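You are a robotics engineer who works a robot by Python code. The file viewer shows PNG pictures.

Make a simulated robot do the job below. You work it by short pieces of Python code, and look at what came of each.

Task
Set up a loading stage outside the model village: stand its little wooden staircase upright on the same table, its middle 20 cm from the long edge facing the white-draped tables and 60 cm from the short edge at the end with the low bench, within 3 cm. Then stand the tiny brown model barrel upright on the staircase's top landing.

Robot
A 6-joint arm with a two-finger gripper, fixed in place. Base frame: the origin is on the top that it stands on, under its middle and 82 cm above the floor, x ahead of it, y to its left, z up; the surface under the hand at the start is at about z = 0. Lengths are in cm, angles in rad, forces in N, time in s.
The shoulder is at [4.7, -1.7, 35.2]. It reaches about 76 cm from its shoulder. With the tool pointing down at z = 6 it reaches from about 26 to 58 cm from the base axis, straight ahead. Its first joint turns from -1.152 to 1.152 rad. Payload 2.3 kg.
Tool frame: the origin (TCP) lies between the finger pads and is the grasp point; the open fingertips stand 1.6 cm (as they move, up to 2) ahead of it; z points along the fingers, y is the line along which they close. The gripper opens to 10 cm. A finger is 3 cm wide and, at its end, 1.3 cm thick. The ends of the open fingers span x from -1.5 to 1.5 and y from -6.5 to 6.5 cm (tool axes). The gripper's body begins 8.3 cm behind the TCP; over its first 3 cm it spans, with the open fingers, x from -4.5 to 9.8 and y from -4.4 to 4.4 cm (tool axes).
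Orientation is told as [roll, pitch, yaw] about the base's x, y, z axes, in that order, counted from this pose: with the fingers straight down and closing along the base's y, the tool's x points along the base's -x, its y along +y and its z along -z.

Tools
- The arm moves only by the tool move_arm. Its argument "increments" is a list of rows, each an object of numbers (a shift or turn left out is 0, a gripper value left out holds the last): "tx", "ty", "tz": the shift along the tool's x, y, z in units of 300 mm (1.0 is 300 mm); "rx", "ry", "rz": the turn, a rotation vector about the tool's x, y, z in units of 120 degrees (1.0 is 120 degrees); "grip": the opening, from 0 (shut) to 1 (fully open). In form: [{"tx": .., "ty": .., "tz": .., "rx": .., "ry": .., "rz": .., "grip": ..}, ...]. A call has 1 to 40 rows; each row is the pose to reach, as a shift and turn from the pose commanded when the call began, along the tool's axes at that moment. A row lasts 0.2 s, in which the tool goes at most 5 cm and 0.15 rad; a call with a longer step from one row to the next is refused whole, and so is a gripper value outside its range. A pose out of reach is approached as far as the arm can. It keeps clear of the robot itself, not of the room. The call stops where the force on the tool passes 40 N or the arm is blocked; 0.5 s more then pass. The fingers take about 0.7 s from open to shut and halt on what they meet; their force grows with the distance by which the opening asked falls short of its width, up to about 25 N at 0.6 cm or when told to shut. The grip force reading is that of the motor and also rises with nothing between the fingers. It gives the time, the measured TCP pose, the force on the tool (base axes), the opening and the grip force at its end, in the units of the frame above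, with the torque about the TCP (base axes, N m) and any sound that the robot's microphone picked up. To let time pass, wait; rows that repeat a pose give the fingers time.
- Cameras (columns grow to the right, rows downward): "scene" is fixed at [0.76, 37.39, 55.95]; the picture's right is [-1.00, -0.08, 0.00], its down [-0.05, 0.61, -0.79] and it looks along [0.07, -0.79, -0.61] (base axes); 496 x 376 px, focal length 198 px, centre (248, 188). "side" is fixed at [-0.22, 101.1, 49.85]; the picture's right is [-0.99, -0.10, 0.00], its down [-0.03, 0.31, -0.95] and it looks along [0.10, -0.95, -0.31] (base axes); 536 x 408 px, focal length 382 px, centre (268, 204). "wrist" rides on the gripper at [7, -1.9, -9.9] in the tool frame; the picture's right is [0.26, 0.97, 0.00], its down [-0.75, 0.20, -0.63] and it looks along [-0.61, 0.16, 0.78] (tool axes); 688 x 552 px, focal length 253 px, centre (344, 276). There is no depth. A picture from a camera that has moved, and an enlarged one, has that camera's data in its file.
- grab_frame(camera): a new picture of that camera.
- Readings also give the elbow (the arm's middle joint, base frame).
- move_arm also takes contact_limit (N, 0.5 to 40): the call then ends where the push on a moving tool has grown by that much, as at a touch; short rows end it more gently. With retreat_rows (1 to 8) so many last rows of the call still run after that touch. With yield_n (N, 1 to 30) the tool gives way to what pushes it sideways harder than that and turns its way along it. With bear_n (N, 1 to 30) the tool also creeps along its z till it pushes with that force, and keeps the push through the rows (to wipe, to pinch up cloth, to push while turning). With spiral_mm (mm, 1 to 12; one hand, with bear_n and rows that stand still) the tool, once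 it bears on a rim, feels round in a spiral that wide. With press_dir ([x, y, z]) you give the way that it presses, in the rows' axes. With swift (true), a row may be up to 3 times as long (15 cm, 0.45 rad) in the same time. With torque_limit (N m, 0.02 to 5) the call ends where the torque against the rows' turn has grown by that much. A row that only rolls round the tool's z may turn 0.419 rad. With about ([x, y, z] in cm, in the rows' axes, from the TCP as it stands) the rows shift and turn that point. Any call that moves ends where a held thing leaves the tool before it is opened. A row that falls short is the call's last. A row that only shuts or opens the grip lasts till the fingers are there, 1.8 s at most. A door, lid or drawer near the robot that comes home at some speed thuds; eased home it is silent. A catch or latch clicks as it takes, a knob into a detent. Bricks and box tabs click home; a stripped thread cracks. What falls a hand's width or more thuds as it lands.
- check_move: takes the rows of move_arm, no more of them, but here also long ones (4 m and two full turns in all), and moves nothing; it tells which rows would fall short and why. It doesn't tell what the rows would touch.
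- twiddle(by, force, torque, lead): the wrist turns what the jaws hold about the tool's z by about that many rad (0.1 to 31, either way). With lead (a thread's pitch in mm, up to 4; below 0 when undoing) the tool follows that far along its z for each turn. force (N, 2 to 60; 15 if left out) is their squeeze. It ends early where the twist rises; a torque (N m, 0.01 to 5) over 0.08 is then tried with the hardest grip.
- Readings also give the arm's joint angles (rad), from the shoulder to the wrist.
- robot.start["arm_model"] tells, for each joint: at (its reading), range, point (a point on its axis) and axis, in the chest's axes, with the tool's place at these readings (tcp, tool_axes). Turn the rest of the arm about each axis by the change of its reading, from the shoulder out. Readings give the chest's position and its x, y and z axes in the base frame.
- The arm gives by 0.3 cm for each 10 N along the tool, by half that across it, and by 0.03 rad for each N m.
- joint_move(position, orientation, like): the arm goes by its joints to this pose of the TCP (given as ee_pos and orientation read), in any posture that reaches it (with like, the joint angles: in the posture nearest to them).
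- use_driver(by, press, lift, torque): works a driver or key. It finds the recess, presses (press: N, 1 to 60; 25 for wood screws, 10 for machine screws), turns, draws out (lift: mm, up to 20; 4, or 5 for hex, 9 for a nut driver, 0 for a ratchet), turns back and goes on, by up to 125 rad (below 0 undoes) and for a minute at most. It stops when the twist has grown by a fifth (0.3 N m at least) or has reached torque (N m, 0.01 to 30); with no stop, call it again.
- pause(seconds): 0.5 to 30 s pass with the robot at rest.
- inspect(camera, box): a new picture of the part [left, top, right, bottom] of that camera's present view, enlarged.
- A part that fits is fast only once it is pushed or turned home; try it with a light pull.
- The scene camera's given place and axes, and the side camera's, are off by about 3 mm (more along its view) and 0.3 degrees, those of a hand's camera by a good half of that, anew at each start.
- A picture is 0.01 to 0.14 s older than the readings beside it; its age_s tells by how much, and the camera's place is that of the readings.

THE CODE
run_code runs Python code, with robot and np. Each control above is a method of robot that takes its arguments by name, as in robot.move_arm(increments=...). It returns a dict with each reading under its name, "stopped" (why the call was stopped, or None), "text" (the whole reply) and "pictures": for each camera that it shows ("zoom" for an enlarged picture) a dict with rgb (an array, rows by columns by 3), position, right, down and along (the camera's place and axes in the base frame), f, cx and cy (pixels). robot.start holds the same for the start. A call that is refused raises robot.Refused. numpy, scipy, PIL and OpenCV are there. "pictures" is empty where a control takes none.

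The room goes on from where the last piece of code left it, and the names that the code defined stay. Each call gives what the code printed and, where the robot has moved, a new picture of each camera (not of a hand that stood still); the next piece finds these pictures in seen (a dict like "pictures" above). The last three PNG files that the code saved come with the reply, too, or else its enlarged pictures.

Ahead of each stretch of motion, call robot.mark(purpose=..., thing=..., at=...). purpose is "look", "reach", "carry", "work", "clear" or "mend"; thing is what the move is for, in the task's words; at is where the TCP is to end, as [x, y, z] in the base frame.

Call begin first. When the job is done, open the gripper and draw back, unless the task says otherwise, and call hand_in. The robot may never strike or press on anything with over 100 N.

Request:
begin()

```text
The code runs in /workdir/runs/start0.
clock: 0.0
ee_pos: [28.45, -10.23, 21.5]
orientation: [0.0, 0.0, -0.003]
contact_force: [-0.2, 0.2, 0.2]
ft_torque: [0.01, 0.01, 0.03]
finger_gap: 10.02
gripper_force: 0.2
joint angles: [0.346, 0.3, 0.0, 2.337, 0.0, 0.504, -0.346]
elbow: [15.14, -5.69, 62.6]
chest position: [0.04, -0.08, 35.2]
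chest axes: [[1.0, -0.0004, 0.0], [0.0004, 1.0, 0.0], [0.0, 0.0, 1.0]]
at 0 s; pictures: scene, wrist, side
```

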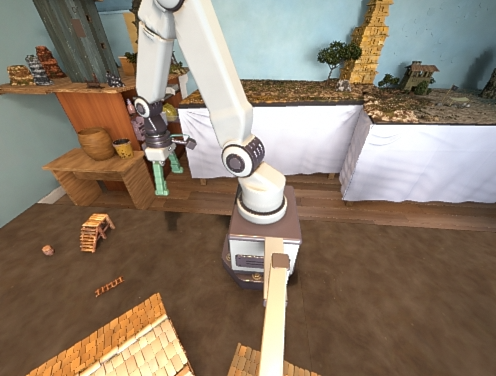

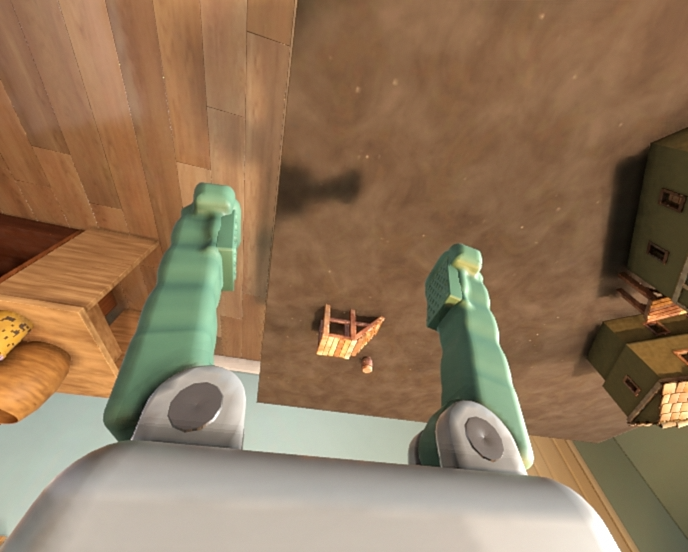

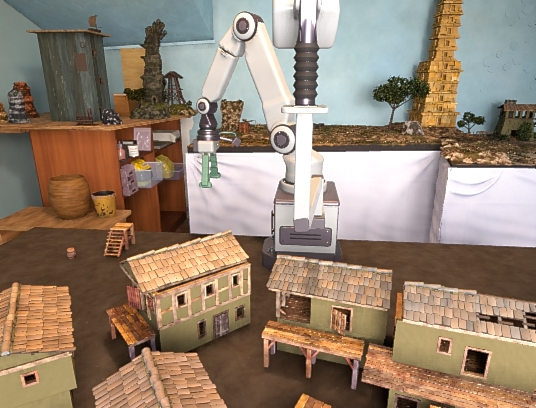

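```python
from PIL import Image
print(robot.start.keys())
for k,v in robot.start.items():
    if k not in('pictures',): print(k, v)
P=robot.start['pictures']
for c,p in P.items():
    print(c,{k:v for k,v in p.items() if k!='rgb'})
z1=robot.inspect(camera='scene',box=[30,195,140,305])
z2=robot.inspect(camera='side',box=[50,205,150,280])
z3=robot.inspect(camera='wrist',box=[295,285,405,385])
for z in (z1,z2,z3):
    p=z['pictures']['zoom']
    print(p['rgb'].shape,{k:v for k,v in p.items() if k!='rgb'})
```

```text
dict_keys(['stopped', 'text', 'clock', 'ee_pos', 'orientation', 'contact_force', 'ft_torque', 'finger_gap', 'gripper_force', 'joint angles', 'elbow', 'chest position', 'chest axes', 'pictures', 'arm_model'])
stopped None
text clock: 0.0
ee_pos: [28.45, -10.23, 21.5]
orientation: [0.0, 0.0, -0.003]
contact_force: [-0.2, 0.2, 0.2]
ft_torque: [0.01, 0.01, 0.03]
finger_gap: 10.02
gripper_force: 0.2
joint angles: [0.346, 0.3, 0.0, 2.337, 0.0, 0.504, -0.346]
elbow: [15.14, -5.69, 62.6]
chest position: [0.04, -0.08, 35.2]
chest axes: [[1.0, -0.0004, 0.0], [0.0004, 1.0, 0.0], [0.0, 0.0, 1.0]]
clock 0.0
ee_pos [28.45, -10.23, 21.5]
orientation [0.0, 0.0, -0.003]
contact_force [-0.2, 0.2, 0.2]
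ft_torque [0.01, 0.01, 0.03]
finger_gap 10.02
gripper_force 0.2
joint angles [0.346, 0.3, 0.0, 2.337, 0.0, 0.504, -0.346]
elbow [15.14, -5.69, 62.6]
chest position [0.04, -0.08, 35.2]
chest axes [[1.0, -0.0004, 0.0], [0.0004, 1.0, 0.0], [0.0, 0.0, 1.0]]
arm_model {'at': [0.34627, 0.30002, 0.0, 2.33787, -0.00052, 0.50353, -0.34523], 'range': [[-1.11701, 1.11701], [-1.46608, 2.05949], [0.0, 0.0], [0.03491, 2.56563], [-2.86234, 2.86234], [-2.00713, 2.00713], [-3.00197, 3.00197]], 'point': [[0.0, 0.0, -11.2], [4.7, -1.7, 0.0], [7.18, -2.59, 8.51], [15.3, -5.52, 27.6], [20.98, -7.57, 22.05], [28.48, -10.27, 7.58], [28.48, -10.28, 1.28]], 'axis': [[0.0, 0.0, -1.0], [0.3393, 0.9407, 0.0], [0.0, 0.0, 0.0], [0.3393, 0.9407, 0.0], [0.454, -0.1638, -0.8758], [0.3389, 0.9408, -0.0002], [0.0, -0.0002, -1.0]], 'slides': [False, False, False, False, False, False, False], 'tcp': [28.48, -10.28, -13.72], 'tool_axes': [[-1.0, 0.0005, 0.0], [0.0005, 1.0, -0.0002], [0.0, -0.0002, -1.0]]}
scene {'position': array([ 0.76, 37.39, 55.95]), 'right': array([-0.9964, -0.0848,  0.    ]), 'down': array([-0.052 ,  0.6115, -0.7895]), 'along': array([ 0.0669, -0.7867, -0.6137]), 'f': 197.5, 'cx': 248.0, 'cy': 188.0, 'age_s': 0.047}
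wrist {'position': array([ 21.4 , -12.09,  31.5 ]), 'right': array([-0.2566,  0.9665, -0.002 ]), 'down': array([0.7516, 0.2008, 0.6282]), 'along': array([ 0.6076,  0.1597, -0.778 ]), 'f': 252.8, 'cx': 344.0, 'cy': 276.0, 'age_s': 0.044}
side {'position': array([ -0.22, 101.1 ,  49.85]), 'right': array([-0.995, -0.1  ,  0.   ]), 'down': array([-0.0308,  0.306 , -0.9515]), 'along': array([ 0.0952, -0.9468, -0.3075]), 'f': 382.3, 'cx': 268.0, 'cy': 204.0, 'age_s': 0.107}
(376, 496, 3) {'position': array([ 0.76, 37.39, 55.95]), 'right': array([-0.9964, -0.0848,  0.    ]), 'down': array([-0.052 ,  0.6115, -0.7895]), 'along': array([ 0.0669, -0.7867, -0.6137]), 'f': 675.1, 'cx': 805.2, 'cy': -23.9, 'age_s': 0.047}
(408, 536, 3) {'position': array([ -0.22, 101.1 ,  49.85]), 'right': array([-0.995, -0.1  ,  0.   ]), 'down': array([-0.0308,  0.306 , -0.9515]), 'along': array([ 0.0952, -0.9468, -0.3075]), 'f': 2049.1, 'cx': 1168.5, 'cy': -2.4, 'age_s': 0.107}
(552, 688, 3) {'position': array([ 21.4 , -12.09,  31.5 ]), 'right': array([-0.2566,  0.9665, -0.002 ]), 'down': array([0.7516, 0.2008, 0.6282]), 'along': array([ 0.6076,  0.1597, -0.778 ]), 'f': 1395.3, 'cx': 310.9, 'cy': -49.7, 'age_s': 0.044}
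at 0 s; pictures: 002_zoom.png, 003_zoom.png, 004_zoom.png
```

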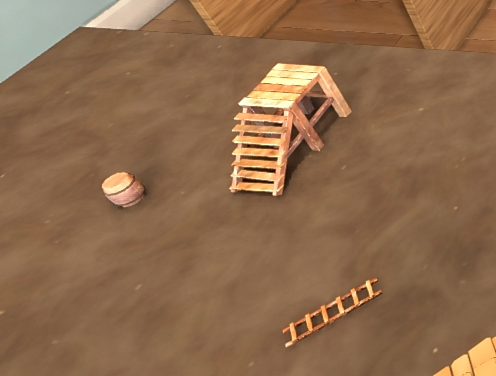

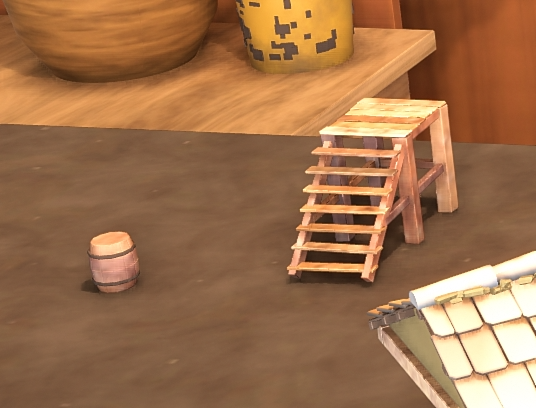

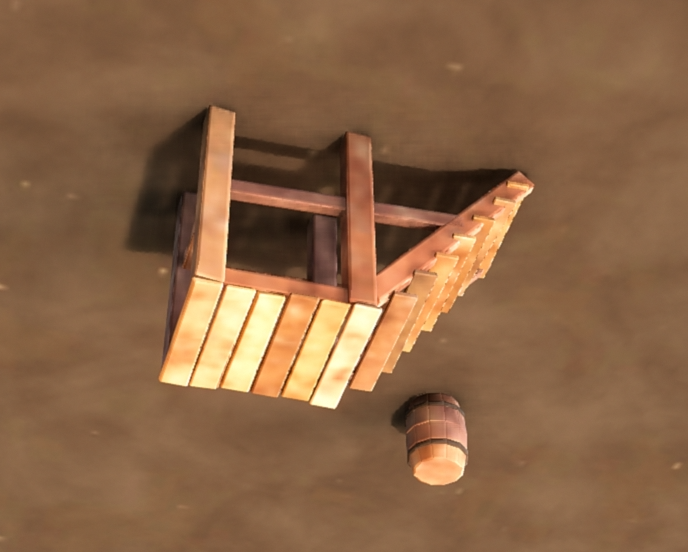

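```python
import cv2
def ray(p,u,v):
    d=np.array(p['along'])+np.array(p['right'])*(u-p['cx'])/p['f']+np.array(p['down'])*(v-p['cy'])/p['f']
    return np.array(p['position']),d/np.linalg.norm(d)
def onz(p,u,v,z=0):
    o,d=ray(p,u,v); return o+d*(z-o[2])/d[2]
def proj(p,X):
    d=np.array(X,float)-p['position']; 
    return np.array([p['cx']+p['f']*(d@p['right'])/(d@p['along']),p['cy']+p['f']*(d@p['down'])/(d@p['along'])])
def tri(*obs):
    A=np.zeros((3,3));b=np.zeros(3)
    for p,u,v in obs:
        o,d=ray(p,u,v);M=np.eye(3)-np.outer(d,d);A+=M;b+=M@o
    X=np.linalg.solve(A,b)
    return X,[float(np.linalg.norm(np.cross(X-ray(*o)[0],ray(*o)[1]))) for o in obs]
np.set_printoptions(precision=2,suppress=True)
Z1,Z2,Z3=[z['pictures']['zoom'] for z in (z1,z2,z3)]
W=P['wrist'];S=P['scene'];D=P['side']
print('long edge wrist',onz(W,297,0),onz(W,277,200),onz(W,257,402))
print('short edge wrist',onz(W,257,402),onz(W,410,420),onz(W,600,441))
print('scene',onz(S,37,203),onz(S,150,209),onz(S,400,226),onz(S,495,233), onz(S,0,229))
print('side',onz(D,35,227),onz(D,200,234),onz(D,530,248),onz(D,0,247))
print('stair feet wrist',onz(Z3,210,106),onz(Z3,234,111),onz(Z3,348,132),onz(Z3,371,137),onz(Z3,520,172))
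print('landing corners')
print(tri((Z1,325,67),(Z2,446,101),(Z3,194,277)))
print(tri((Z1,277,64),(Z2,362,98),(Z3,160,380)))
print(tri((Z1,239,103),(Z2,320,132),(Z3,335,408)))
print(tri((Z1,290,107),(Z2,408,136),(Z3,382,308)))
print('barrel top',tri((Z1,118,181),(Z2,110,238),(Z3,437,470)))
print('stair foot',tri((Z1,279,195),(Z2,368,282),(Z3,520,172)))
print('stair foot2',tri((Z1,233,192),(Z2,294,280)))
print('leg foot',tri((Z1,351,114),(Z2,458,210),(Z3,210,106)))
```

```text
long edge wrist [ 17.84 -17.24   0.  ] [ 36.06 -17.2    0.  ] [ 94.04 -17.03   0.  ]
short edge wrist [ 94.04 -17.03   0.  ] [93.94 27.33  0.  ] [92.77 95.99  0.  ]
scene [ 94.4  -16.57   0.  ] [ 45.33 -17.11  -0.  ] [-51.12 -16.27   0.  ] [-83.21 -15.73   0.  ] [94.82 -2.42  0.  ]
side [ 95.42 -17.45   0.  ] [ 34.97 -16.95   0.  ] [-70.78 -16.06   0.  ] [94.69 -0.19  0.  ]
stair feet wrist [53.  -7.1  0. ] [53.02 -6.31 -0.  ] [53.01 -2.52  0.  ] [53.04 -1.73  0.  ] [53.37  3.53  0.  ]
landing corners
(array([53.41, -6.99,  6.67]), [0.24200057084424212, 0.27977308662556505, 0.22497529379566159])
(array([58.57, -6.97,  6.67]), [0.23492817663380944, 0.2797465701428183, 0.21747075414016695])
(array([58.35, -1.51,  6.79]), [0.13808984586392326, 0.17301129003503601, 0.1504772033369525])
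(array([53.19, -1.52,  6.75]), [0.1673324637462736, 0.17672492434459036, 0.15305198470045886])
barrel top (array([67.4 ,  5.08,  2.72]), [0.17732897444992407, 0.2845752615849874, 0.17028790539003508])
stair foot (array([53.73,  3.69,  0.1 ]), [0.19571408131146992, 0.2610883660204371, 0.33194872365928274])
stair foot2 (array([57.78,  4.26,  0.63]), [0.0913864970936274, 0.09138649709362794])
leg foot (array([53.46, -6.86, -0.25]), [0.34404341506672315, 0.2730752335849896, 0.22747055206502584])
at 0 s; pictures: none, as the robot has not moved
```

```python
print('corner',tri((W,257,402),(S,37,203),(D,35,227)))
print('roof corner',tri((S,160,293),(D,231,231)), tri((S,194,372),(D,250,259)))
print('ladder',onz(Z1,288,345),onz(Z1,381,293),onz(Z1,283,331),onz(Z1,377,279))
a=robot.inspect(camera='scene',box=[135,135,205,205])['pictures']['zoom']
b=robot.inspect(camera='side',box=[175,135,245,195])['pictures']['zoom']
c=robot.inspect(camera='wrist',box=[150,160,510,400])['pictures']['zoom']
```

```text
corner (array([ 95.01, -17.03,  -0.19]), [0.21840003363360994, 0.2015343636388349, 0.3691281947927491])
roof corner (array([17.22, 21.99, 17.96]), [1.1832457401836733, 1.1832457401836665]) (array([ 9.98, 31.57, 15.36]), [0.46040576828831353, 0.4604057682883104])
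ladder [43.69 16.64  0.  ] [38.76 12.02  0.  ] [44.83 15.65  0.  ] [39.81 10.88  0.  ]
at 0 s; pictures: 005_zoom.png, 006_zoom.png, 007_zoom.png
```

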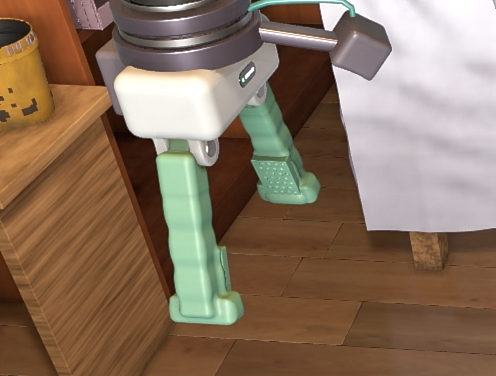

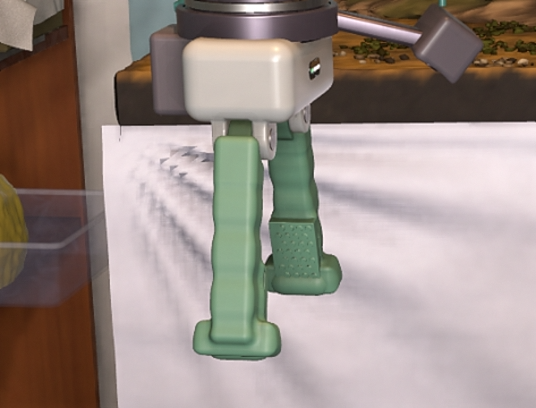

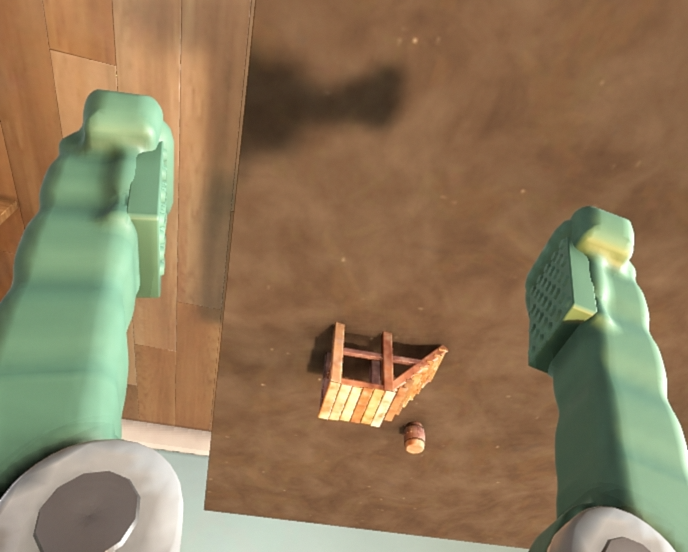

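```python
from scipy.spatial.transform import Rotation as Rot, Slerp
R0=np.diag([-1.,1,-1])
def Rof(rpy): return Rot.from_euler('xyz',rpy).as_matrix()@R0
def rpyof(R): return Rot.from_matrix(R@R0).as_euler('xyz')
def Rtilt(az,tilt):  # tool leans so that fingers point toward azimuth az
    return Rot.from_euler('z',az,degrees=True).as_matrix()@Rot.from_euler('y',-tilt,degrees=True).as_matrix()@R0
cur_p=np.array(robot.start['ee_pos']); cur_R=Rof(robot.start['orientation'])
def tool_pt(p,u,v,ytool,P0=None,R=None):
    P0=cur_p if P0 is None else P0; R=cur_R if R is None else R
    o,d=ray(p,u,v); o=R.T@(o-P0); d=R.T@d
    return o+d*(ytool-o[1])/d[1]
print('pad wrist',[tool_pt(c,u,v,5.0) for u,v in [(580,319),(566,241),(529,365),(527,290)]])
print('pad side',[tool_pt(b,u,v,-5.0) for u,v in [(270,221),(316,222),(274,277),(320,278)]])
print('tip side',[tool_pt(b,u,v,-5.3) for u,v in [(266,270),(340,268),(338,290),(300,296)]])
print('pad scene',[tool_pt(a,u,v,-5.0) for u,v in [(250,157),(285,160),(267,191),(300,194)]])
print('tip scene',[tool_pt(a,u,v,-5.3) for u,v in [(258,188),(318,190),(315,202),(290,205)]])
def row(p,R,g=None,p0=None,Rb=None):
    p0=cur_p if p0 is None else p0; Rb=cur_R if Rb is None else Rb
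    t=Rb.T@(np.array(p,float)-p0)/30.
    r=Rot.from_matrix(Rb.T@R).as_rotvec()/np.radians(120)
    d=dict(tx=float(t[0]),ty=float(t[1]),tz=float(t[2]),rx=float(r[0]),ry=float(r[1]),rz=float(r[2]))
    if g is not None: d['grip']=float(g)
    return d
print(Rtilt(0,35)[:,2])
r=robot.check_move(increments=[row([55.8,-4,13],Rtilt(90,0)),row([55.8,-4,6],Rtilt(90,0)),row([55.8,-4,10],Rtilt(90,0)),row([34.6,1,10],Rtilt(90,0)),row([34.6,1,6],Rtilt(90,0)),row([34.6,1,13],Rtilt(90,0)),
  row([61,4.6,9],Rtilt(4,35)),row([67.3,5.1,2.5],Rtilt(4,35)),row([65,5,9],Rtilt(4,35)),row([34.6,1,13],Rtilt(50,35)),row([34.6,1,9.2],Rtilt(50,35))])
print(r['text'])
```

```text
pad wrist [array([ 0.48,  5.  , -1.84]), array([1.19, 5.  , 0.37]), array([-1.88,  5.  , -1.33]), array([-0.89,  5.  ,  0.7 ])]
pad side [array([-1.41, -5.  , -2.12]), array([ 0.77, -5.  , -2.12]), array([-1.34, -5.  ,  0.55]), array([ 0.85, -5.  ,  0.55])]
tip side [array([-1.79, -5.3 ,  0.3 ]), array([ 1.75, -5.3 ,  0.12]), array([ 1.62, -5.3 ,  1.18]), array([-0.22, -5.3 ,  1.52])]
pad scene [array([-1.9 , -5.  , -1.44]), array([ 0.24, -5.  , -1.35]), array([-1.42, -5.  ,  0.95]), array([ 0.64, -5.  ,  1.05])]
tip scene [array([-2.12, -5.3 ,  0.96]), array([ 1.7 , -5.3 ,  0.89]), array([ 1.32, -5.3 ,  1.79]), array([-0.34, -5.3 ,  2.11])]
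[ 0.57  0.   -0.82]
would fall short: row 8, 10, 11 (row 8: the arm can't take that pose from this posture; short by 8.0 cm and 0.0 rad; another posture of the arm reaches the last pose)
at 0 s; pictures: scene, wrist, side
```

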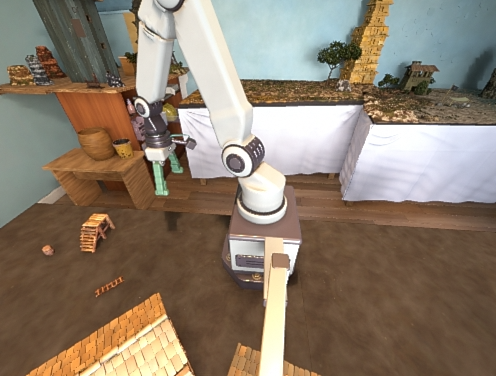

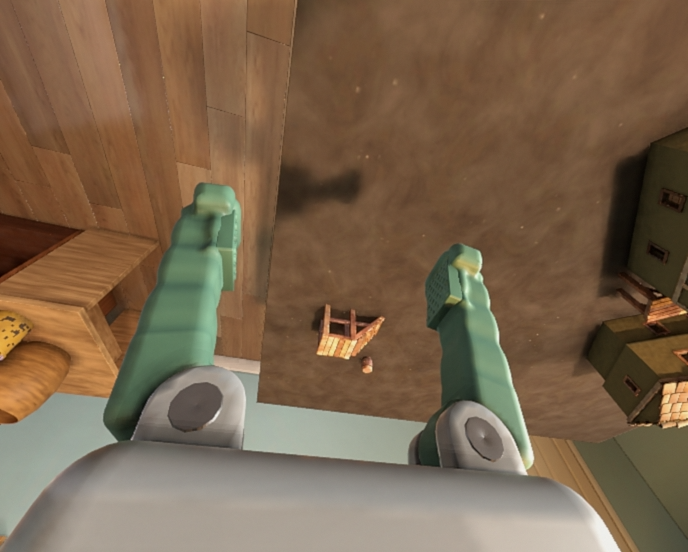

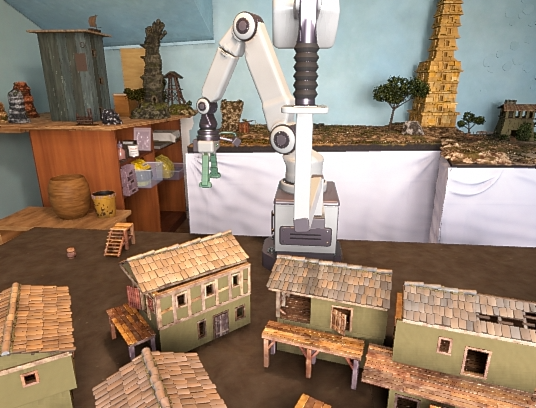

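```python
from scipy.optimize import least_squares
AM=robot.start['arm_model']; CH=np.array(robot.start['chest position']); CA=np.array(robot.start['chest axes']).T
at=np.array(AM['at']); RG=np.array(AM['range'])
def fk(q,pts=False):
    R=np.eye(3);t=np.zeros(3);out=[]
    for i in range(7):
        ax=np.array(AM['axis'][i]);pt=np.array(AM['point'][i])
        out.append(CH+CA@(R@pt+t))
        if np.linalg.norm(ax)<.5: continue
        Ri=Rot.from_rotvec(ax/np.linalg.norm(ax)*(q[i]-at[i])).as_matrix()
        t=t+R@(pt-Ri@pt);R=R@Ri
    p=CH+CA@(R@np.array(AM['tcp'])+t);Rt=CA@R@np.array(AM['tool_axes']).T
    return (p,Rt,out) if pts else (p,Rt)
idx=[0,1,3,4,5,6]
def ik(p,R,q0):
    def f(x):
        q=np.zeros(7);q[idx]=x;pp,RR=fk(q)
        return np.r_[pp-p,20*Rot.from_matrix(RR@R.T).as_rotvec()]
    x0=np.clip(np.array(q0)[idx],RG[idx,0]+1e-4,RG[idx,1]-1e-4)
    s=least_squares(f,x0,bounds=(RG[idx,0],RG[idx,1]))
    q=np.zeros(7);q[idx]=s.x
    return q,np.linalg.norm(s.fun)
q=at.copy()
for p,R in [([55.8,-4,13],Rtilt(90,0)),([55.8,-4,6],Rtilt(90,0)),([34.6,1,6],Rtilt(90,0)),([34.6,1,13],Rtilt(90,0)),([61,4.6,9],Rtilt(4,35)),([67.3,5.1,2.5],Rtilt(4,35)),([67.3,5.1,2.5],Rtilt(4,40)),([67.3,5.1,2.5],Rtilt(4,45)),([67.3,5.1,2.5],Rtilt(4,50)),([34.6,1,13],Rtilt(50,35)),([34.6,1,9.2],Rtilt(50,35)),([34.6,1,9.2],Rtilt(70,40)),([34.6,1,9.2],Rtilt(90,40))]:
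    q,e=ik(np.array(p),R,q);print(p,q,round(e,2))
for t in (30,35,40,45,50):
    r=robot.check_move(increments=[row([50,0,15],Rtilt(4,10)),row([61,4.6,9],Rtilt(4,t-5)),row([67.3,5.1,2.5],Rtilt(4,t))])
    print(t,r['text'])
```

```text
[55.8, -4, 13] [ 0.07  1.18  0.    0.9  -0.    1.05 -1.64] 0.0
[55.8, -4, 6] [ 0.07  1.35  0.    0.84 -0.    0.96 -1.64] 0.0
[34.6, 1, 6] [-0.03  0.91  0.    2.15 -0.    0.08 -1.54] 0.0
[34.6, 1, 13] [-0.03  0.67  0.    2.2  -0.    0.28 -1.54] 0.0
[61, 4.6, 9] [-0.08  1.15  0.    1.4   0.33 -0.02 -0.32] 0.0
[67.3, 5.1, 2.5] [-0.08  1.55  0.    0.7  -0.02  0.28  0.02] 0.0
[67.3, 5.1, 2.5] [-0.08  1.52  0.    0.84 -0.07  0.08  0.08] 0.0
[67.3, 5.1, 2.5] [-0.08  1.51  0.    0.94  0.07 -0.09 -0.07] 0.0
[67.3, 5.1, 2.5] [-0.08  1.51  0.    1.    0.03 -0.25 -0.02] 0.0
[34.6, 1, 13] [ 0.3   0.76  0.    2.46 -1.07 -0.65 -0.13] 0.0
[34.6, 1, 9.2] [ 0.3   0.93  0.    2.42 -0.94 -0.71 -0.29] 0.0
[34.6, 1, 9.2] [ 0.38  0.97  0.    2.23 -1.53 -0.7  -0.09] 0.0
[34.6, 1, 9.2] [ 0.35  0.99  0.    2.03 -2.05 -0.75  0.17] 0.0
30 every row is in reach
35 every row is in reach
40 every row is in reach
45 every row is in reach
50 would fall short: row 2, 3 (row 2: the arm can't take that pose from this posture; short by 5.9 cm and 0.262 rad; another posture of the arm reaches the last pose)
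at 0 s; pictures: scene, wrist, side
```

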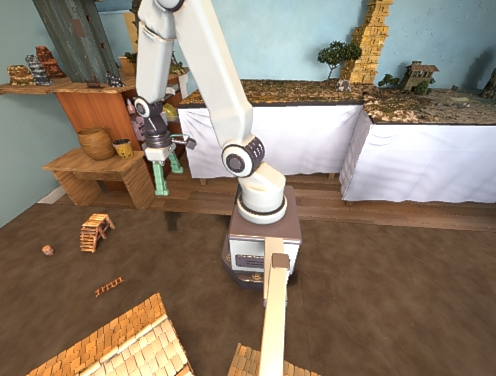

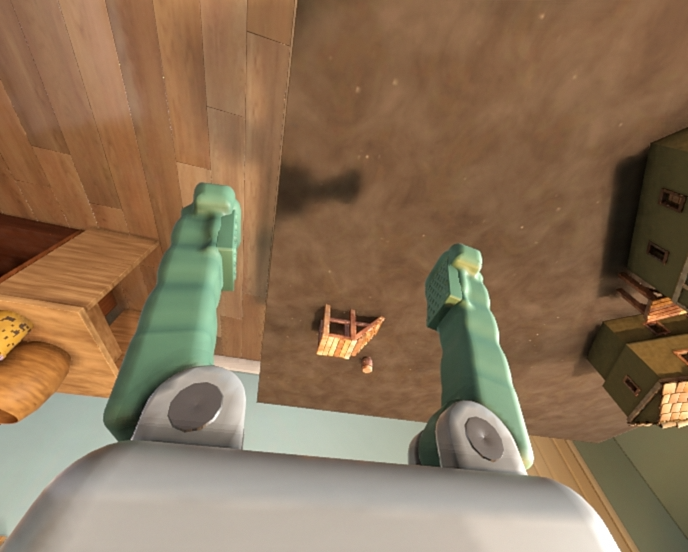

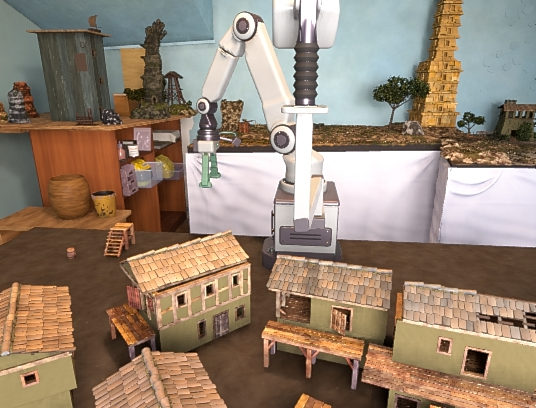

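```python
from scipy.interpolate import PchipInterpolator, CubicSpline
cmd_p=cur_p.copy(); cmd_R=Rof([0,0,-0.001]); cmd_g=1.0; last=robot.start
def path(wps,vmax=3.6,wmax=0.135,ramp=3,p0=None,Rb=None,g0=None):
    """wps: list of (p,R,g). smooth curve through them, eased at both ends"""
    p0=cmd_p if p0 is None else p0; Rb=cmd_R if Rb is None else Rb; g0=cmd_g if g0 is None else g0
    ps=[np.array(p0,float)]+[np.array(w[0],float) for w in wps]
    Rs=[Rb]+[w[1] for w in wps]; gs=[g0]
    for w in wps: gs.append(gs[-1] if w[2] is None else w[2])
    rv=[Rot.from_matrix(Rb.T@R).as_rotvec() for R in Rs]
    s=[0]
    for i in range(1,len(ps)):
        s.append(s[-1]+max(np.linalg.norm(ps[i]-ps[i-1])/vmax,Rot.from_matrix(Rs[i-1].T@Rs[i]).magnitude()/wmax,1e-3))
    F=PchipInterpolator(s,np.c_[ps,rv,gs])
    u=np.linspace(0,s[-1],600);V=F(u)
    rr=Rot.from_rotvec(V[:,3:6])
    ds=np.maximum(np.linalg.norm(np.diff(V[:,:3],axis=0),axis=1)/vmax,(rr[:-1].inv()*rr[1:]).magnitude()/wmax)+1e-9
    L=np.r_[0,np.cumsum(ds)]
    n=int(np.ceil(L[-1]+ramp))
    k=np.arange(n)+.5
    v=np.minimum(1,np.minimum(k,n-k)/max(ramp,1e-6)) if ramp>0 else np.ones(n)
    cs=np.cumsum(v)/v.sum()*L[-1]
    V=F(np.interp(cs,L,u))
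    return [(x[:3],Rb@Rot.from_rotvec(x[3:6]).as_matrix(),float(np.clip(x[6],0,1))) for x in V]
def rows_of(pl): return [row(p,R,g,cmd_p,cmd_R) for p,R,g in pl]
def show(r):
    print({k:r[k] for k in ('stopped','clock','ee_pos','orientation','contact_force','ft_torque','finger_gap','gripper_force','joint angles') if k in r})
def go(pl,**kw):
    global cmd_p,cmd_R,cmd_g,last
    r=robot.move_arm(increments=rows_of(pl),**kw); last=r
    cmd_g=pl[-1][2]
    if r['stopped'] is None: cmd_p,cmd_R=np.array(pl[-1][0]),pl[-1][1]
    else: cmd_p,cmd_R=np.array(r['ee_pos']),Rof(r['orientation']); print(r['text'])
    show(r); return r
def sim(pl,q0=None):
    q=np.array(last['joint angles']) if q0 is None else q0
    for p,R,g in pl:
        q,e=ik(p,R,q);print(p,round(g,2),q,round(e,2))
    return q
pl=path([([47,-5.5,17.5],Rtilt(65,0),0.85),([55.8,-3.9,12.0],Rtilt(90,0),0.78)])
sim(pl)
ck=robot.check_move(increments=rows_of(pl));print(ck['text'])
if 'every row' in ck['text']:
    robot.mark(purpose='reach',thing='little wooden staircase',at=[55.8,-3.9,12.0])
    r=go(pl)
```

```text
[ 28.75 -10.13  21.5 ] 1.0 [ 0.34  0.3   0.    2.33 -0.    0.51 -0.36] 0.0
[29.66 -9.84 21.47] 0.99 [ 0.32  0.32  0.    2.3  -0.    0.52 -0.4 ] 0.0
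[31.23 -9.35 21.35] 0.98 [ 0.29  0.36  0.    2.24 -0.    0.54 -0.48] 0.0
[33.21 -8.79 21.1 ] 0.96 [ 0.26  0.4   0.    2.17 -0.    0.57 -0.58] 0.0
[35.27 -8.23 20.73] 0.94 [ 0.23  0.46  0.    2.09 -0.    0.59 -0.68] 0.0
[37.41 -7.68 20.27] 0.93 [ 0.2   0.51  0.    2.01 -0.    0.62 -0.79] 0.0
[39.62 -7.14 19.72] 0.91 [ 0.18  0.58  0.    1.91 -0.    0.65 -0.9 ] 0.0
[41.89 -6.62 19.09] 0.89 [ 0.15  0.64  0.    1.81 -0.    0.69 -1.01] 0.0
[44.22 -6.1  18.39] 0.87 [ 0.13  0.71  0.    1.7  -0.    0.73 -1.12] 0.0
[46.6  -5.59 17.63] 0.85 [ 0.12  0.79  0.    1.57 -0.    0.78 -1.23] 0.0
[49.06 -5.09 16.58] 0.83 [ 0.1   0.88  0.    1.43 -0.    0.84 -1.34] 0.0
[51.69 -4.6  14.95] 0.81 [ 0.09  0.99  0.    1.26 -0.    0.9  -1.46] 0.0
[53.95 -4.21 13.33] 0.79 [ 0.08  1.1   0.    1.08 -0.    0.96 -1.56] 0.0
[55.34 -3.98 12.33] 0.78 [ 0.07  1.18  0.    0.95 -0.    1.02 -1.62] 0.0
[55.8 -3.9 12. ] 0.78 [ 0.07  1.2   0.    0.9  -0.    1.04 -1.64] 0.0
every row is in reach
{'stopped': None, 'clock': 3.8, 'ee_pos': [55.83, -3.86, 12.05], 'orientation': [-0.004, -0.002, 1.57], 'contact_force': [-0.5, 0.3, -0.4], 'ft_torque': [0.02, -0.03, -0.01], 'finger_gap': 7.87, 'gripper_force': 0.0, 'joint angles': [0.07, 1.203, 0.0, 0.904, 0.002, 1.033, -1.641]}
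at 4 s; pictures: scene, wrist, side
```

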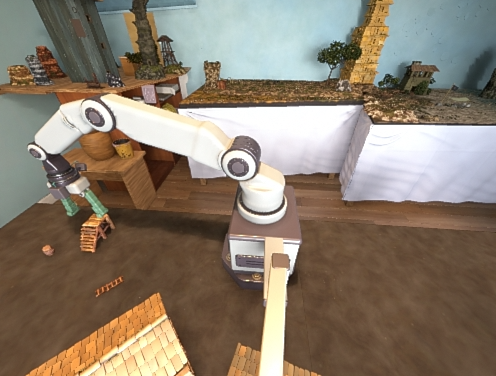

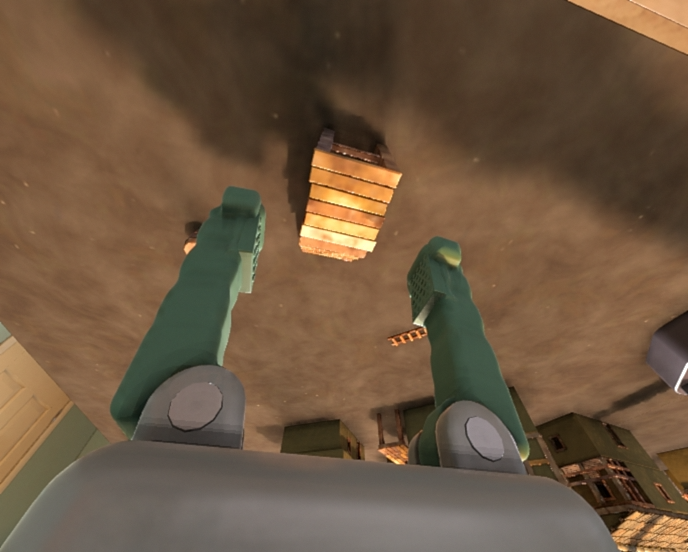

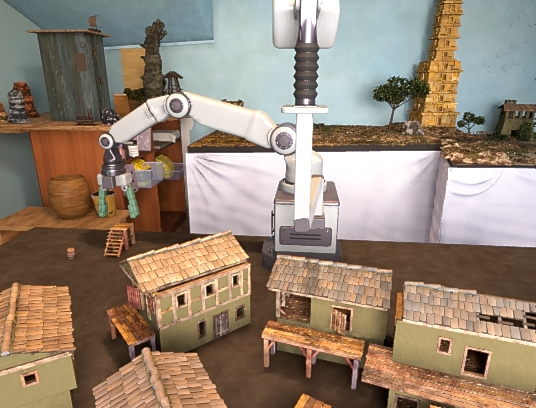

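```python
Z4=robot.inspect(camera='wrist',box=[260,115,450,275])['pictures']['zoom']
Z5=robot.inspect(camera='side',box=[60,185,160,265])['pictures']['zoom']
print({k:v for k,v in Z4.items() if k!='rgb'})
```

```text
{'position': array([ 57.52, -10.92,  21.9 ]), 'right': array([-0.97, -0.26, -0.  ]), 'down': array([-0.2 ,  0.75,  0.63]), 'along': array([-0.16,  0.61, -0.78]), 'f': 872.0, 'cx': 306.1, 'cy': 555.5, 'age_s': 0.026}
at 4 s; pictures: 019_zoom.png, 020_zoom.png
```

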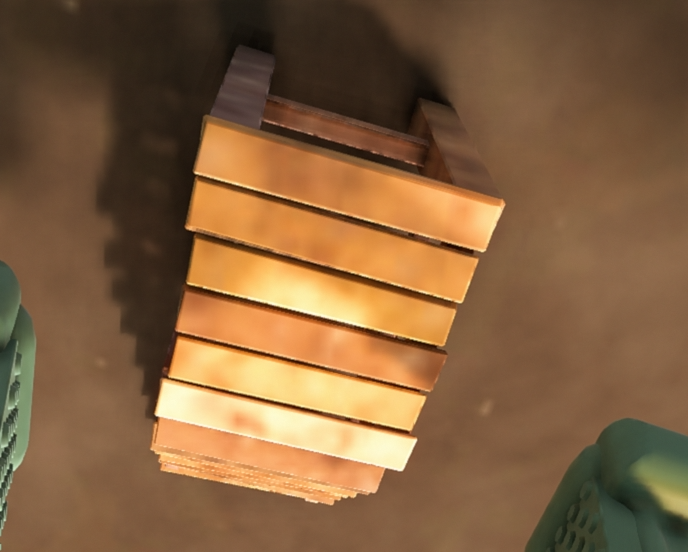

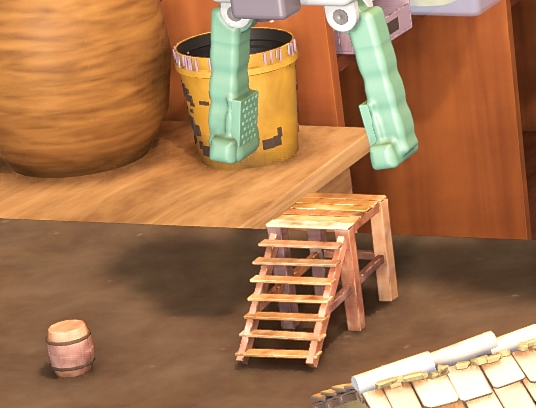

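```python
print(tri((Z4,503,204),(Z3,194,279)))
print(tri((Z4,205,119),(Z3,160,380)))
print(tri((Z4,155,415),(Z3,335,408)))
print(tri((Z4,403,471),(Z3,382,309)))
for z in (6.6,6.7,6.8):
    print(z,[onz(Z4,u,v,z) for u,v in [(503,204),(205,119),(155,415),(403,471),(446,353),(183,287)]])
print('feet',[onz(Z4,u,v,0) for u,v in [(239,45),(274,54),(419,99),(452,107)]])
print('last tread',[onz(Z4,u,v,0.8) for u,v in [(160,470),(333,503)]])
# finger geometry from side view, plane y=-3.86+1
def ony(p,u,v,y):
    o,d=ray(p,u,v);return o+d*(y-o[1])/d[1]
print([ony(Z5,u,v,-2.9) for u,v in [(234,100),(235,137),(361,106),(369,143),(375,168),(237,161),(341,18),(233,16)]])
```

```text
(array([53.13, -7.19,  6.7 ]), [0.06056615482082287, 0.060566154820823344])
(array([58.25, -7.17,  6.64]), [0.05949690328045552, 0.059496903280460325])
(array([58.2 , -1.63,  6.7 ]), [0.045464966838443734, 0.045464966838441534])
(array([53.02, -1.67,  6.73]), [0.0441690964495612, 0.044169096449557334])
6.6 [array([53.1 , -7.23,  6.6 ]), array([58.25, -7.22,  6.6 ]), array([58.2 , -1.63,  6.6 ]), array([52.98, -1.64,  6.6 ]), array([53.06, -4.39,  6.6 ]), array([58.11, -4.38,  6.6 ])]
6.7 [array([53.13, -7.25,  6.7 ]), array([58.25, -7.25,  6.7 ]), array([58.2 , -1.69,  6.7 ]), array([53.01, -1.7 ,  6.7 ]), array([53.09, -4.44,  6.7 ]), array([58.11, -4.42,  6.7 ])]
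6.8 [array([53.16, -7.28,  6.8 ]), array([58.24, -7.27,  6.8 ]), array([58.19, -1.75,  6.8 ]), array([53.04, -1.76,  6.8 ]), array([53.12, -4.48,  6.8 ]), array([58.11, -4.47,  6.8 ])]
feet [array([58.12, -7.29,  0.  ]), array([57.34, -7.32,  0.  ]), array([53.95, -7.29,  0.  ]), array([53.17, -7.33,  0.  ])]
last tread [array([58.05,  3.66,  0.8 ]), array([52.9 ,  3.49,  0.8 ])]
[array([60.08, -2.9 , 14.27]), array([60.34, -2.9 , 11.95]), array([52.29, -2.9 , 14.15]), array([52.06, -2.9 , 11.86]), array([51.87, -2.9 , 10.3 ]), array([60.43, -2.9 , 10.43]), array([52.87, -2.9 , 19.49]), array([59.43, -2.9 , 19.43])]
at 4 s; pictures: none, as the robot has not moved
```

```python
Rs=Rtilt(90,0)
gp=np.array([55.63,-4.3,6.4])
pl=path([([55.65,-4.25,9.0],Rs,0.74),(gp,Rs,0.70)],vmax=2.0,ramp=2)
pl+=[(gp,Rs,0.60),(gp,Rs,0.53),(gp,Rs,0.465)]
robot.mark(purpose='reach',thing='little wooden staircase',at=gp.tolist())
r=go(pl)
Z6=robot.inspect(camera='side',box=[80,200,160,265])['pictures']['zoom']
```

```text
{'stopped': None, 'clock': 5.9, 'ee_pos': [55.62, -4.32, 6.45], 'orientation': [0.001, -0.002, 1.568], 'contact_force': [-0.1, 0.6, 1.1], 'ft_torque': [-0.02, 0.0, 0.0], 'finger_gap': 4.88, 'gripper_force': 7.3, 'joint angles': [0.079, 1.333, 0.0, 0.855, 0.003, 0.953, -1.649]}
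at 6 s; pictures: scene, wrist, side, 022_zoom.png
```

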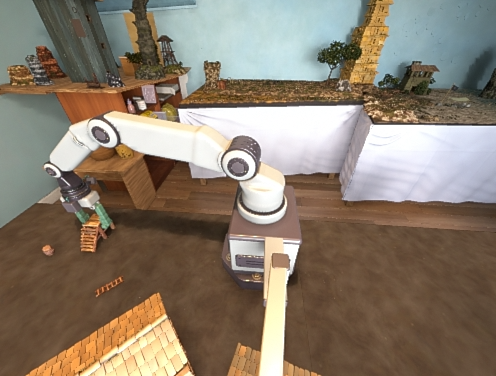

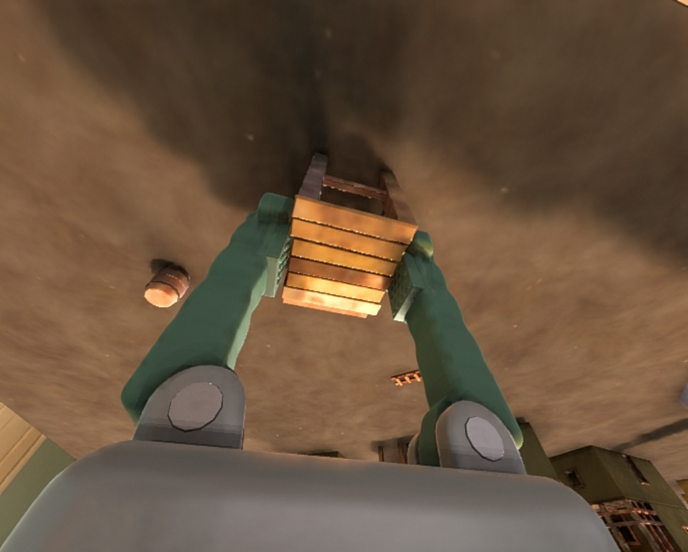

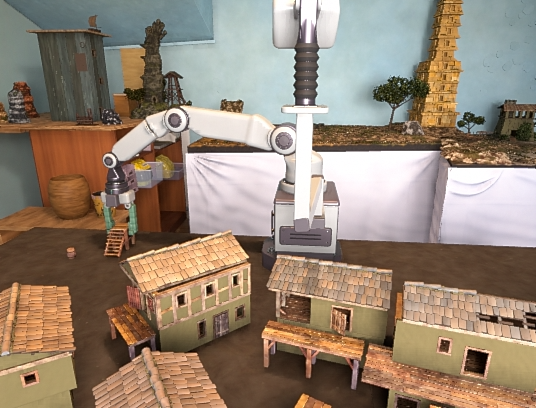

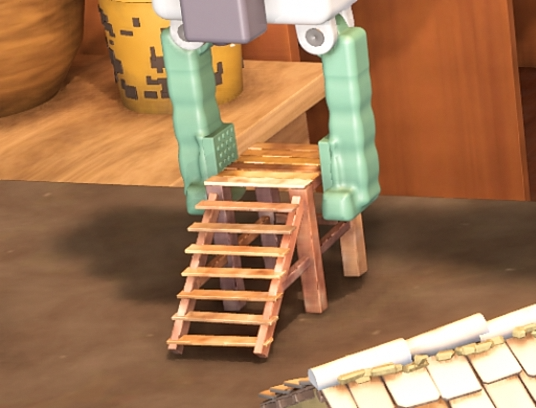

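```python
Z7=robot.inspect(camera='wrist',box=[125,245,215,320])['pictures']['zoom']
Wg=robot.grab_frame(camera='wrist')['pictures']['wrist']
tp=np.array([34.4,0.7,6.4])
pl=[(gp,Rs,0.43)]+path([([55.2,-4.2,8.8],Rs,0.43),([45,-2.2,10.2],Rs,0.43),([35.2,0.55,9.2],Rs,0.43),(tp+[0,0,0.9],Rs,0.43)],vmax=2.6,ramp=3,g0=0.43)
sim(pl)
ck=robot.check_move(increments=rows_of(pl));print(ck['text'])
if 'every row' in ck['text']:
    robot.mark(purpose='carry',thing='little wooden staircase',at=tp.tolist())
    r=go(pl)
    Z8=robot.inspect(camera='scene',box=[110,180,200,300])['pictures']['zoom']
```

```text
[55.63 -4.3   6.4 ] 0.43 [ 0.08  1.33  0.    0.86 -0.    0.95 -1.65] 0.0
[55.61 -4.29  6.82] 0.43 [ 0.08  1.32  0.    0.87 -0.    0.95 -1.65] 0.0
[55.45 -4.26  8.08] 0.43 [ 0.07  1.28  0.    0.9  -0.    0.96 -1.65] 0.0
[54.   -3.97  9.35] 0.43 [ 0.07  1.19  0.    1.06 -0.    0.89 -1.64] 0.0
[51.55 -3.51  9.8 ] 0.43 [ 0.07  1.1   0.    1.26 -0.    0.78 -1.64] 0.0
[49.06 -3.04 10.05] 0.43 [ 0.06  1.02  0.    1.43 -0.    0.69 -1.63] 0.0
[46.57 -2.54 10.17] 0.43 [ 0.05  0.96  0.    1.59 -0.    0.6  -1.62] 0.0
[44.09 -1.98 10.19] 0.43 [ 0.04  0.91  0.    1.73 -0.    0.51 -1.61] 0.0
[41.64 -1.3  10.12] 0.43 [ 0.03  0.86  0.    1.85 -0.    0.42 -1.6 ] 0.0
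[39.21 -0.58  9.95] 0.43 [ 0.01  0.83  0.    1.97 -0.    0.34 -1.58] 0.0
[36.8   0.14  9.63] 0.43 [-0.01  0.81  0.    2.09 -0.    0.25 -1.56] 0.0
[34.93  0.6   8.9 ] 0.43 [-0.02  0.81  0.    2.16 -0.    0.16 -1.55] 0.0
[34.51  0.68  7.71] 0.43 [-0.02  0.85  0.    2.17 -0.    0.12 -1.55] 0.0
[34.4  0.7  7.3] 0.43 [-0.02  0.86  0.    2.17 -0.    0.1  -1.55] 0.0
every row is in reach
{'stopped': None, 'clock': 9.3, 'ee_pos': [34.39, 0.62, 7.18], 'orientation': [0.001, -0.002, 1.568], 'contact_force': [0.0, 0.5, 0.1], 'ft_torque': [0.02, 0.0, 0.01], 'finger_gap': 4.84, 'gripper_force': 18.9, 'joint angles': [-0.017, 0.866, 0.0, 2.173, 0.021, 0.101, -1.573]}
at 9 s; pictures: scene, wrist, side, 024_zoom.png, 028_zoom.png
```

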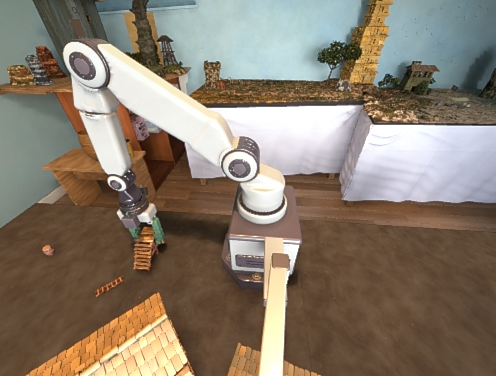

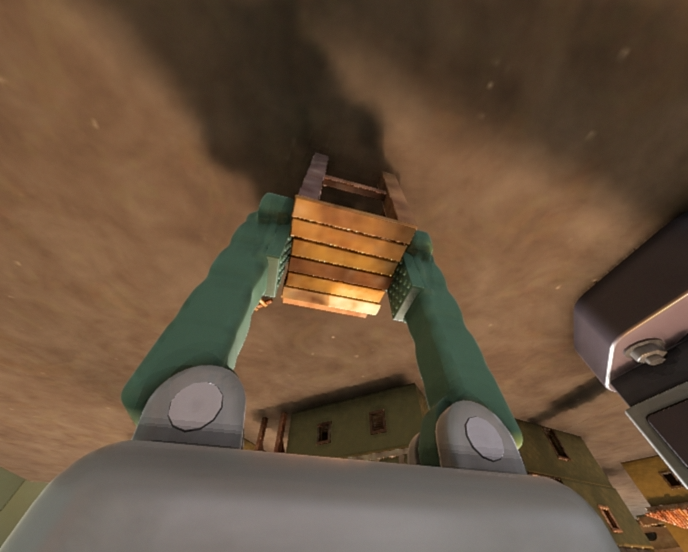

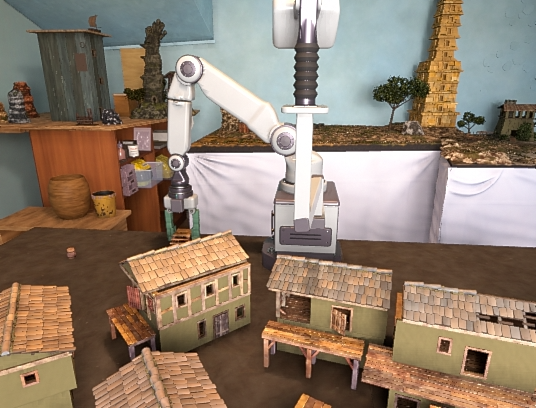

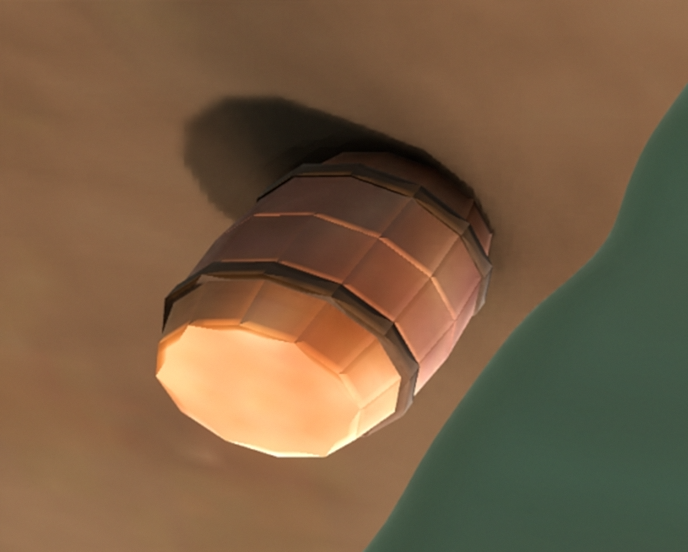

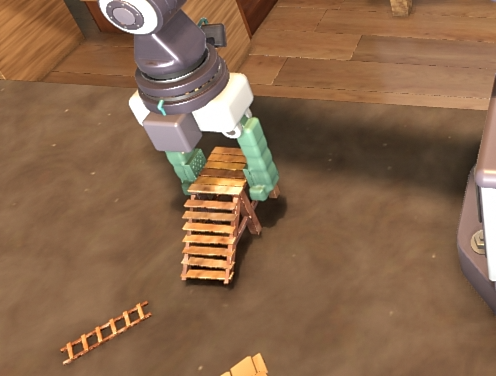

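```python
pl=[(tp+[0,0,dz],Rs,0.43) for dz in (0.6,0.35,0.18,0.06,-0.03)]
robot.mark(purpose='carry',thing='little wooden staircase',at=tp.tolist())
r=go(pl,contact_limit=3)
print('barrel top',tri((Z7,258,391),(Z3,437,470)))
for z in (2.7,2.8,2.9): print(onz(Z7,258,391,z),onz(Z3,437,470,z))
```

```text
clock: 11.1
ee_pos: [34.39, 0.61, 6.44]
orientation: [0.001, -0.002, 1.568]
contact_force: [-0.8, -0.9, 0.6]
ft_torque: [0.05, 0.01, 0.02]
finger_gap: 4.84
gripper_force: 18.2
joint angles: [-0.017, 0.895, 0.0, 2.166, 0.026, 0.08, -1.58]
elbow: [29.55, 0.39, 51.71]
joints allow a turn about the tool's z of: [4.712, -1.571]
chest position: [0.04, -0.08, 35.2]
chest axes: [[1.0, 0.0, 0.0], [0.0, 1.0, 0.0], [0.0, 0.0, 1.0]]
stopped in row 5: the force on the tool changed by as much as was asked; the commanded pose now lies on the row's line, as far along as the tool got
{'stopped': "stopped in row 5: the force on the tool changed by as much as was asked; the commanded pose now lies on the row's line, as far along as the tool got", 'clock': 11.1, 'ee_pos': [34.39, 0.61, 6.44], 'orientation': [0.001, -0.002, 1.568], 'contact_force': [-0.8, -0.9, 0.6], 'ft_torque': [0.05, 0.01, 0.02], 'finger_gap': 4.84, 'gripper_force': 18.2, 'joint angles': [-0.017, 0.895, 0.0, 2.166, 0.026, 0.08, -1.58]}
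barrel top (array([67.51,  5.11,  2.56]), [0.08798645161372409, 0.08798645161371527])
[67.49  5.07  2.7 ] [67.14  4.94  2.7 ]
[67.42  4.95  2.8 ] [66.98  4.88  2.8 ]
[67.34  4.83  2.9 ] [66.83  4.82  2.9 ]
at 11 s; pictures: scene, wrist, side
```

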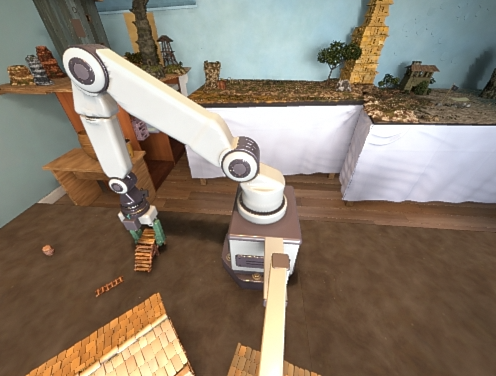

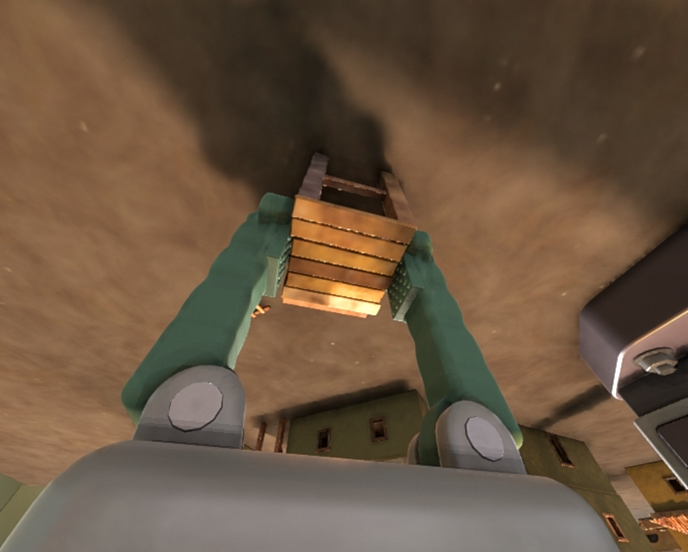

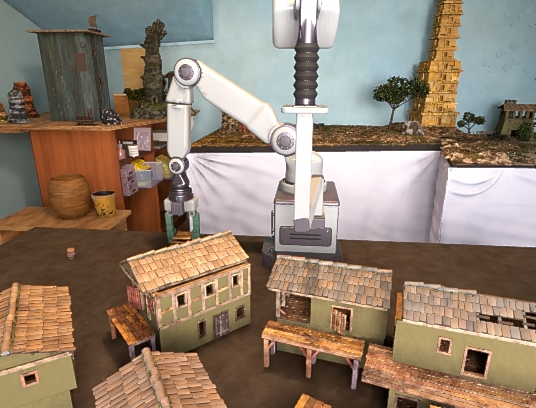

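```python
top7=[(156,374),(165,340),(190,323),(242,323),(297,341),(343,373),(361,409),(357,438),(326,457),(278,457),(226,439),(181,407)]
mid7=[(253,215),(315,213),(380,237),(433,277),(452,320)]
def circ(pts):
    A=np.c_[2*pts[:,:2],np.ones(len(pts))];s=np.linalg.lstsq(A,(pts[:,:2]**2).sum(1),rcond=None)[0]
    return s[:2],np.sqrt(s[2]+s[0]**2+s[1]**2)
for z in (2.6,2.8,3.0):
    print(z,circ(np.array([onz(Z7,u,v,z) for u,v in top7])),circ(np.array([onz(Z7,u,v,z/2) for u,v in mid7])))
def draw(p,segs,name,scale=1):
    im=np.ascontiguousarray(p['rgb']).copy()
    for pts,col in segs:
        uv=np.array([proj(p,X) for X in pts])
        cv2.polylines(im,[np.round(uv*16).astype(np.int32)],False,col,1,cv2.LINE_AA,4)
    Image.fromarray(im).save(name)
def ring(c,z,r): 
    t=np.linspace(0,2*np.pi,40);return np.c_[c[0]+r*np.cos(t),c[1]+r*np.sin(t),np.full(40,z)]
bc=np.array([67.42,4.97])
def barrel(c,z0=0,H=2.8): return [(ring(c,z0,0.92),(0,255,0)),(ring(c,z0+H/2,1.2),(0,255,255)),(ring(c,z0+H,0.92),(0,0,255))]
draw(Z7,barrel(bc),'b7.png');draw(Z5,barrel(bc),'b5.png')
def Rts(az,tilt,spin): return Rtilt(az,tilt)@R0@Rot.from_euler('z',spin,degrees=True).as_matrix()@R0
cmd_p=np.array([34.4,0.7,6.44]);cmd_R=Rs
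Rb_=Rtilt(4.3,32)
bg=np.array([67.0,4.95,2.8]); pre=bg-4.5*Rb_[:,2]
pl=[(cmd_p.copy(),Rs,0.70)]
pl2=path([([34.7,0.7,11.0],Rs,0.70),([45,2.2,13.5],Rts(3,7,55),0.62),([57,4,11.3],Rts(4,22,16),0.52),(pre,Rb_,0.48)],g0=0.70,vmax=3.2)
sim(pl+pl2)
print(robot.check_move(increments=rows_of(pl+pl2))['text'])
```

```text
2.6 (array([67.53,  5.19]), np.float64(0.9810431991850747)) (array([67.44,  4.98]), np.float64(1.172949252812961))
2.8 (array([67.39,  4.95]), np.float64(0.9667838503593686)) (array([67.37,  4.87]), np.float64(1.1651607451535333))
3.0 (array([67.24,  4.71]), np.float64(0.952524501537782)) (array([67.31,  4.77]), np.float64(1.1573722375047835))
[34.4   0.7   6.44] 0.7 [-0.02  0.89  0.    2.17 -0.    0.08 -1.55] 0.0
[34.4   0.7   6.97] 0.7 [-0.02  0.88  0.    2.17 -0.    0.09 -1.55] 0.0
[34.45  0.7   8.56] 0.7 [-0.02  0.82  0.    2.18 -0.    0.14 -1.55] 0.0
[34.78  0.7  11.17] 0.7 [-0.02  0.73  0.    2.19  0.    0.23 -1.55] 0.0
[37.22  1.03 12.47] 0.68 [-0.03  0.71  0.    2.1   0.02  0.3  -1.43] 0.0
[39.58  1.39 12.99] 0.66 [-0.03  0.73  0.    2.02  0.02  0.34 -1.3 ] 0.0
[41.91  1.74 13.32] 0.64 [-0.04  0.75  0.    1.94  0.01  0.38 -1.16] 0.0
[44.25  2.09 13.49] 0.63 [-0.05  0.78  0.    1.85  0.    0.4  -1.01] 0.0
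[46.58  2.44 13.45] 0.61 [-0.06  0.81  0.    1.77 -0.    0.41 -0.87] 0.0
[48.73  2.78 13.24] 0.59 [-0.06  0.85  0.    1.7  -0.    0.4  -0.74] 0.0
[50.82  3.12 12.89] 0.57 [-0.06  0.89  0.    1.64  0.01  0.38 -0.62] 0.0
[52.96  3.45 12.4 ] 0.55 [-0.07  0.93  0.    1.57  0.01  0.35 -0.49] 0.0
[55.3   3.78 11.78] 0.53 [-0.07  0.99  0.    1.49  0.01  0.31 -0.36] 0.0
[58.01  4.12 10.94] 0.51 [-0.07  1.06  0.    1.39 -0.01  0.29 -0.23] 0.0
[60.77  4.41  9.39] 0.5 [-0.07  1.15  0.    1.26 -0.01  0.26 -0.12] 0.0
[62.92  4.62  7.87] 0.49 [-0.08  1.24  0.    1.14 -0.    0.24 -0.05] 0.0
[64.2   4.73  6.93] 0.48 [-0.08  1.3   0.    1.06 -0.    0.23 -0.01] 0.0
[64.62  4.77  6.62] 0.48 [-0.08  1.32  0.    1.03 -0.    0.23  0.  ] 0.0
every row is in reach
at 11 s; pictures: scene, wrist, side, b7.png, b5.png
```

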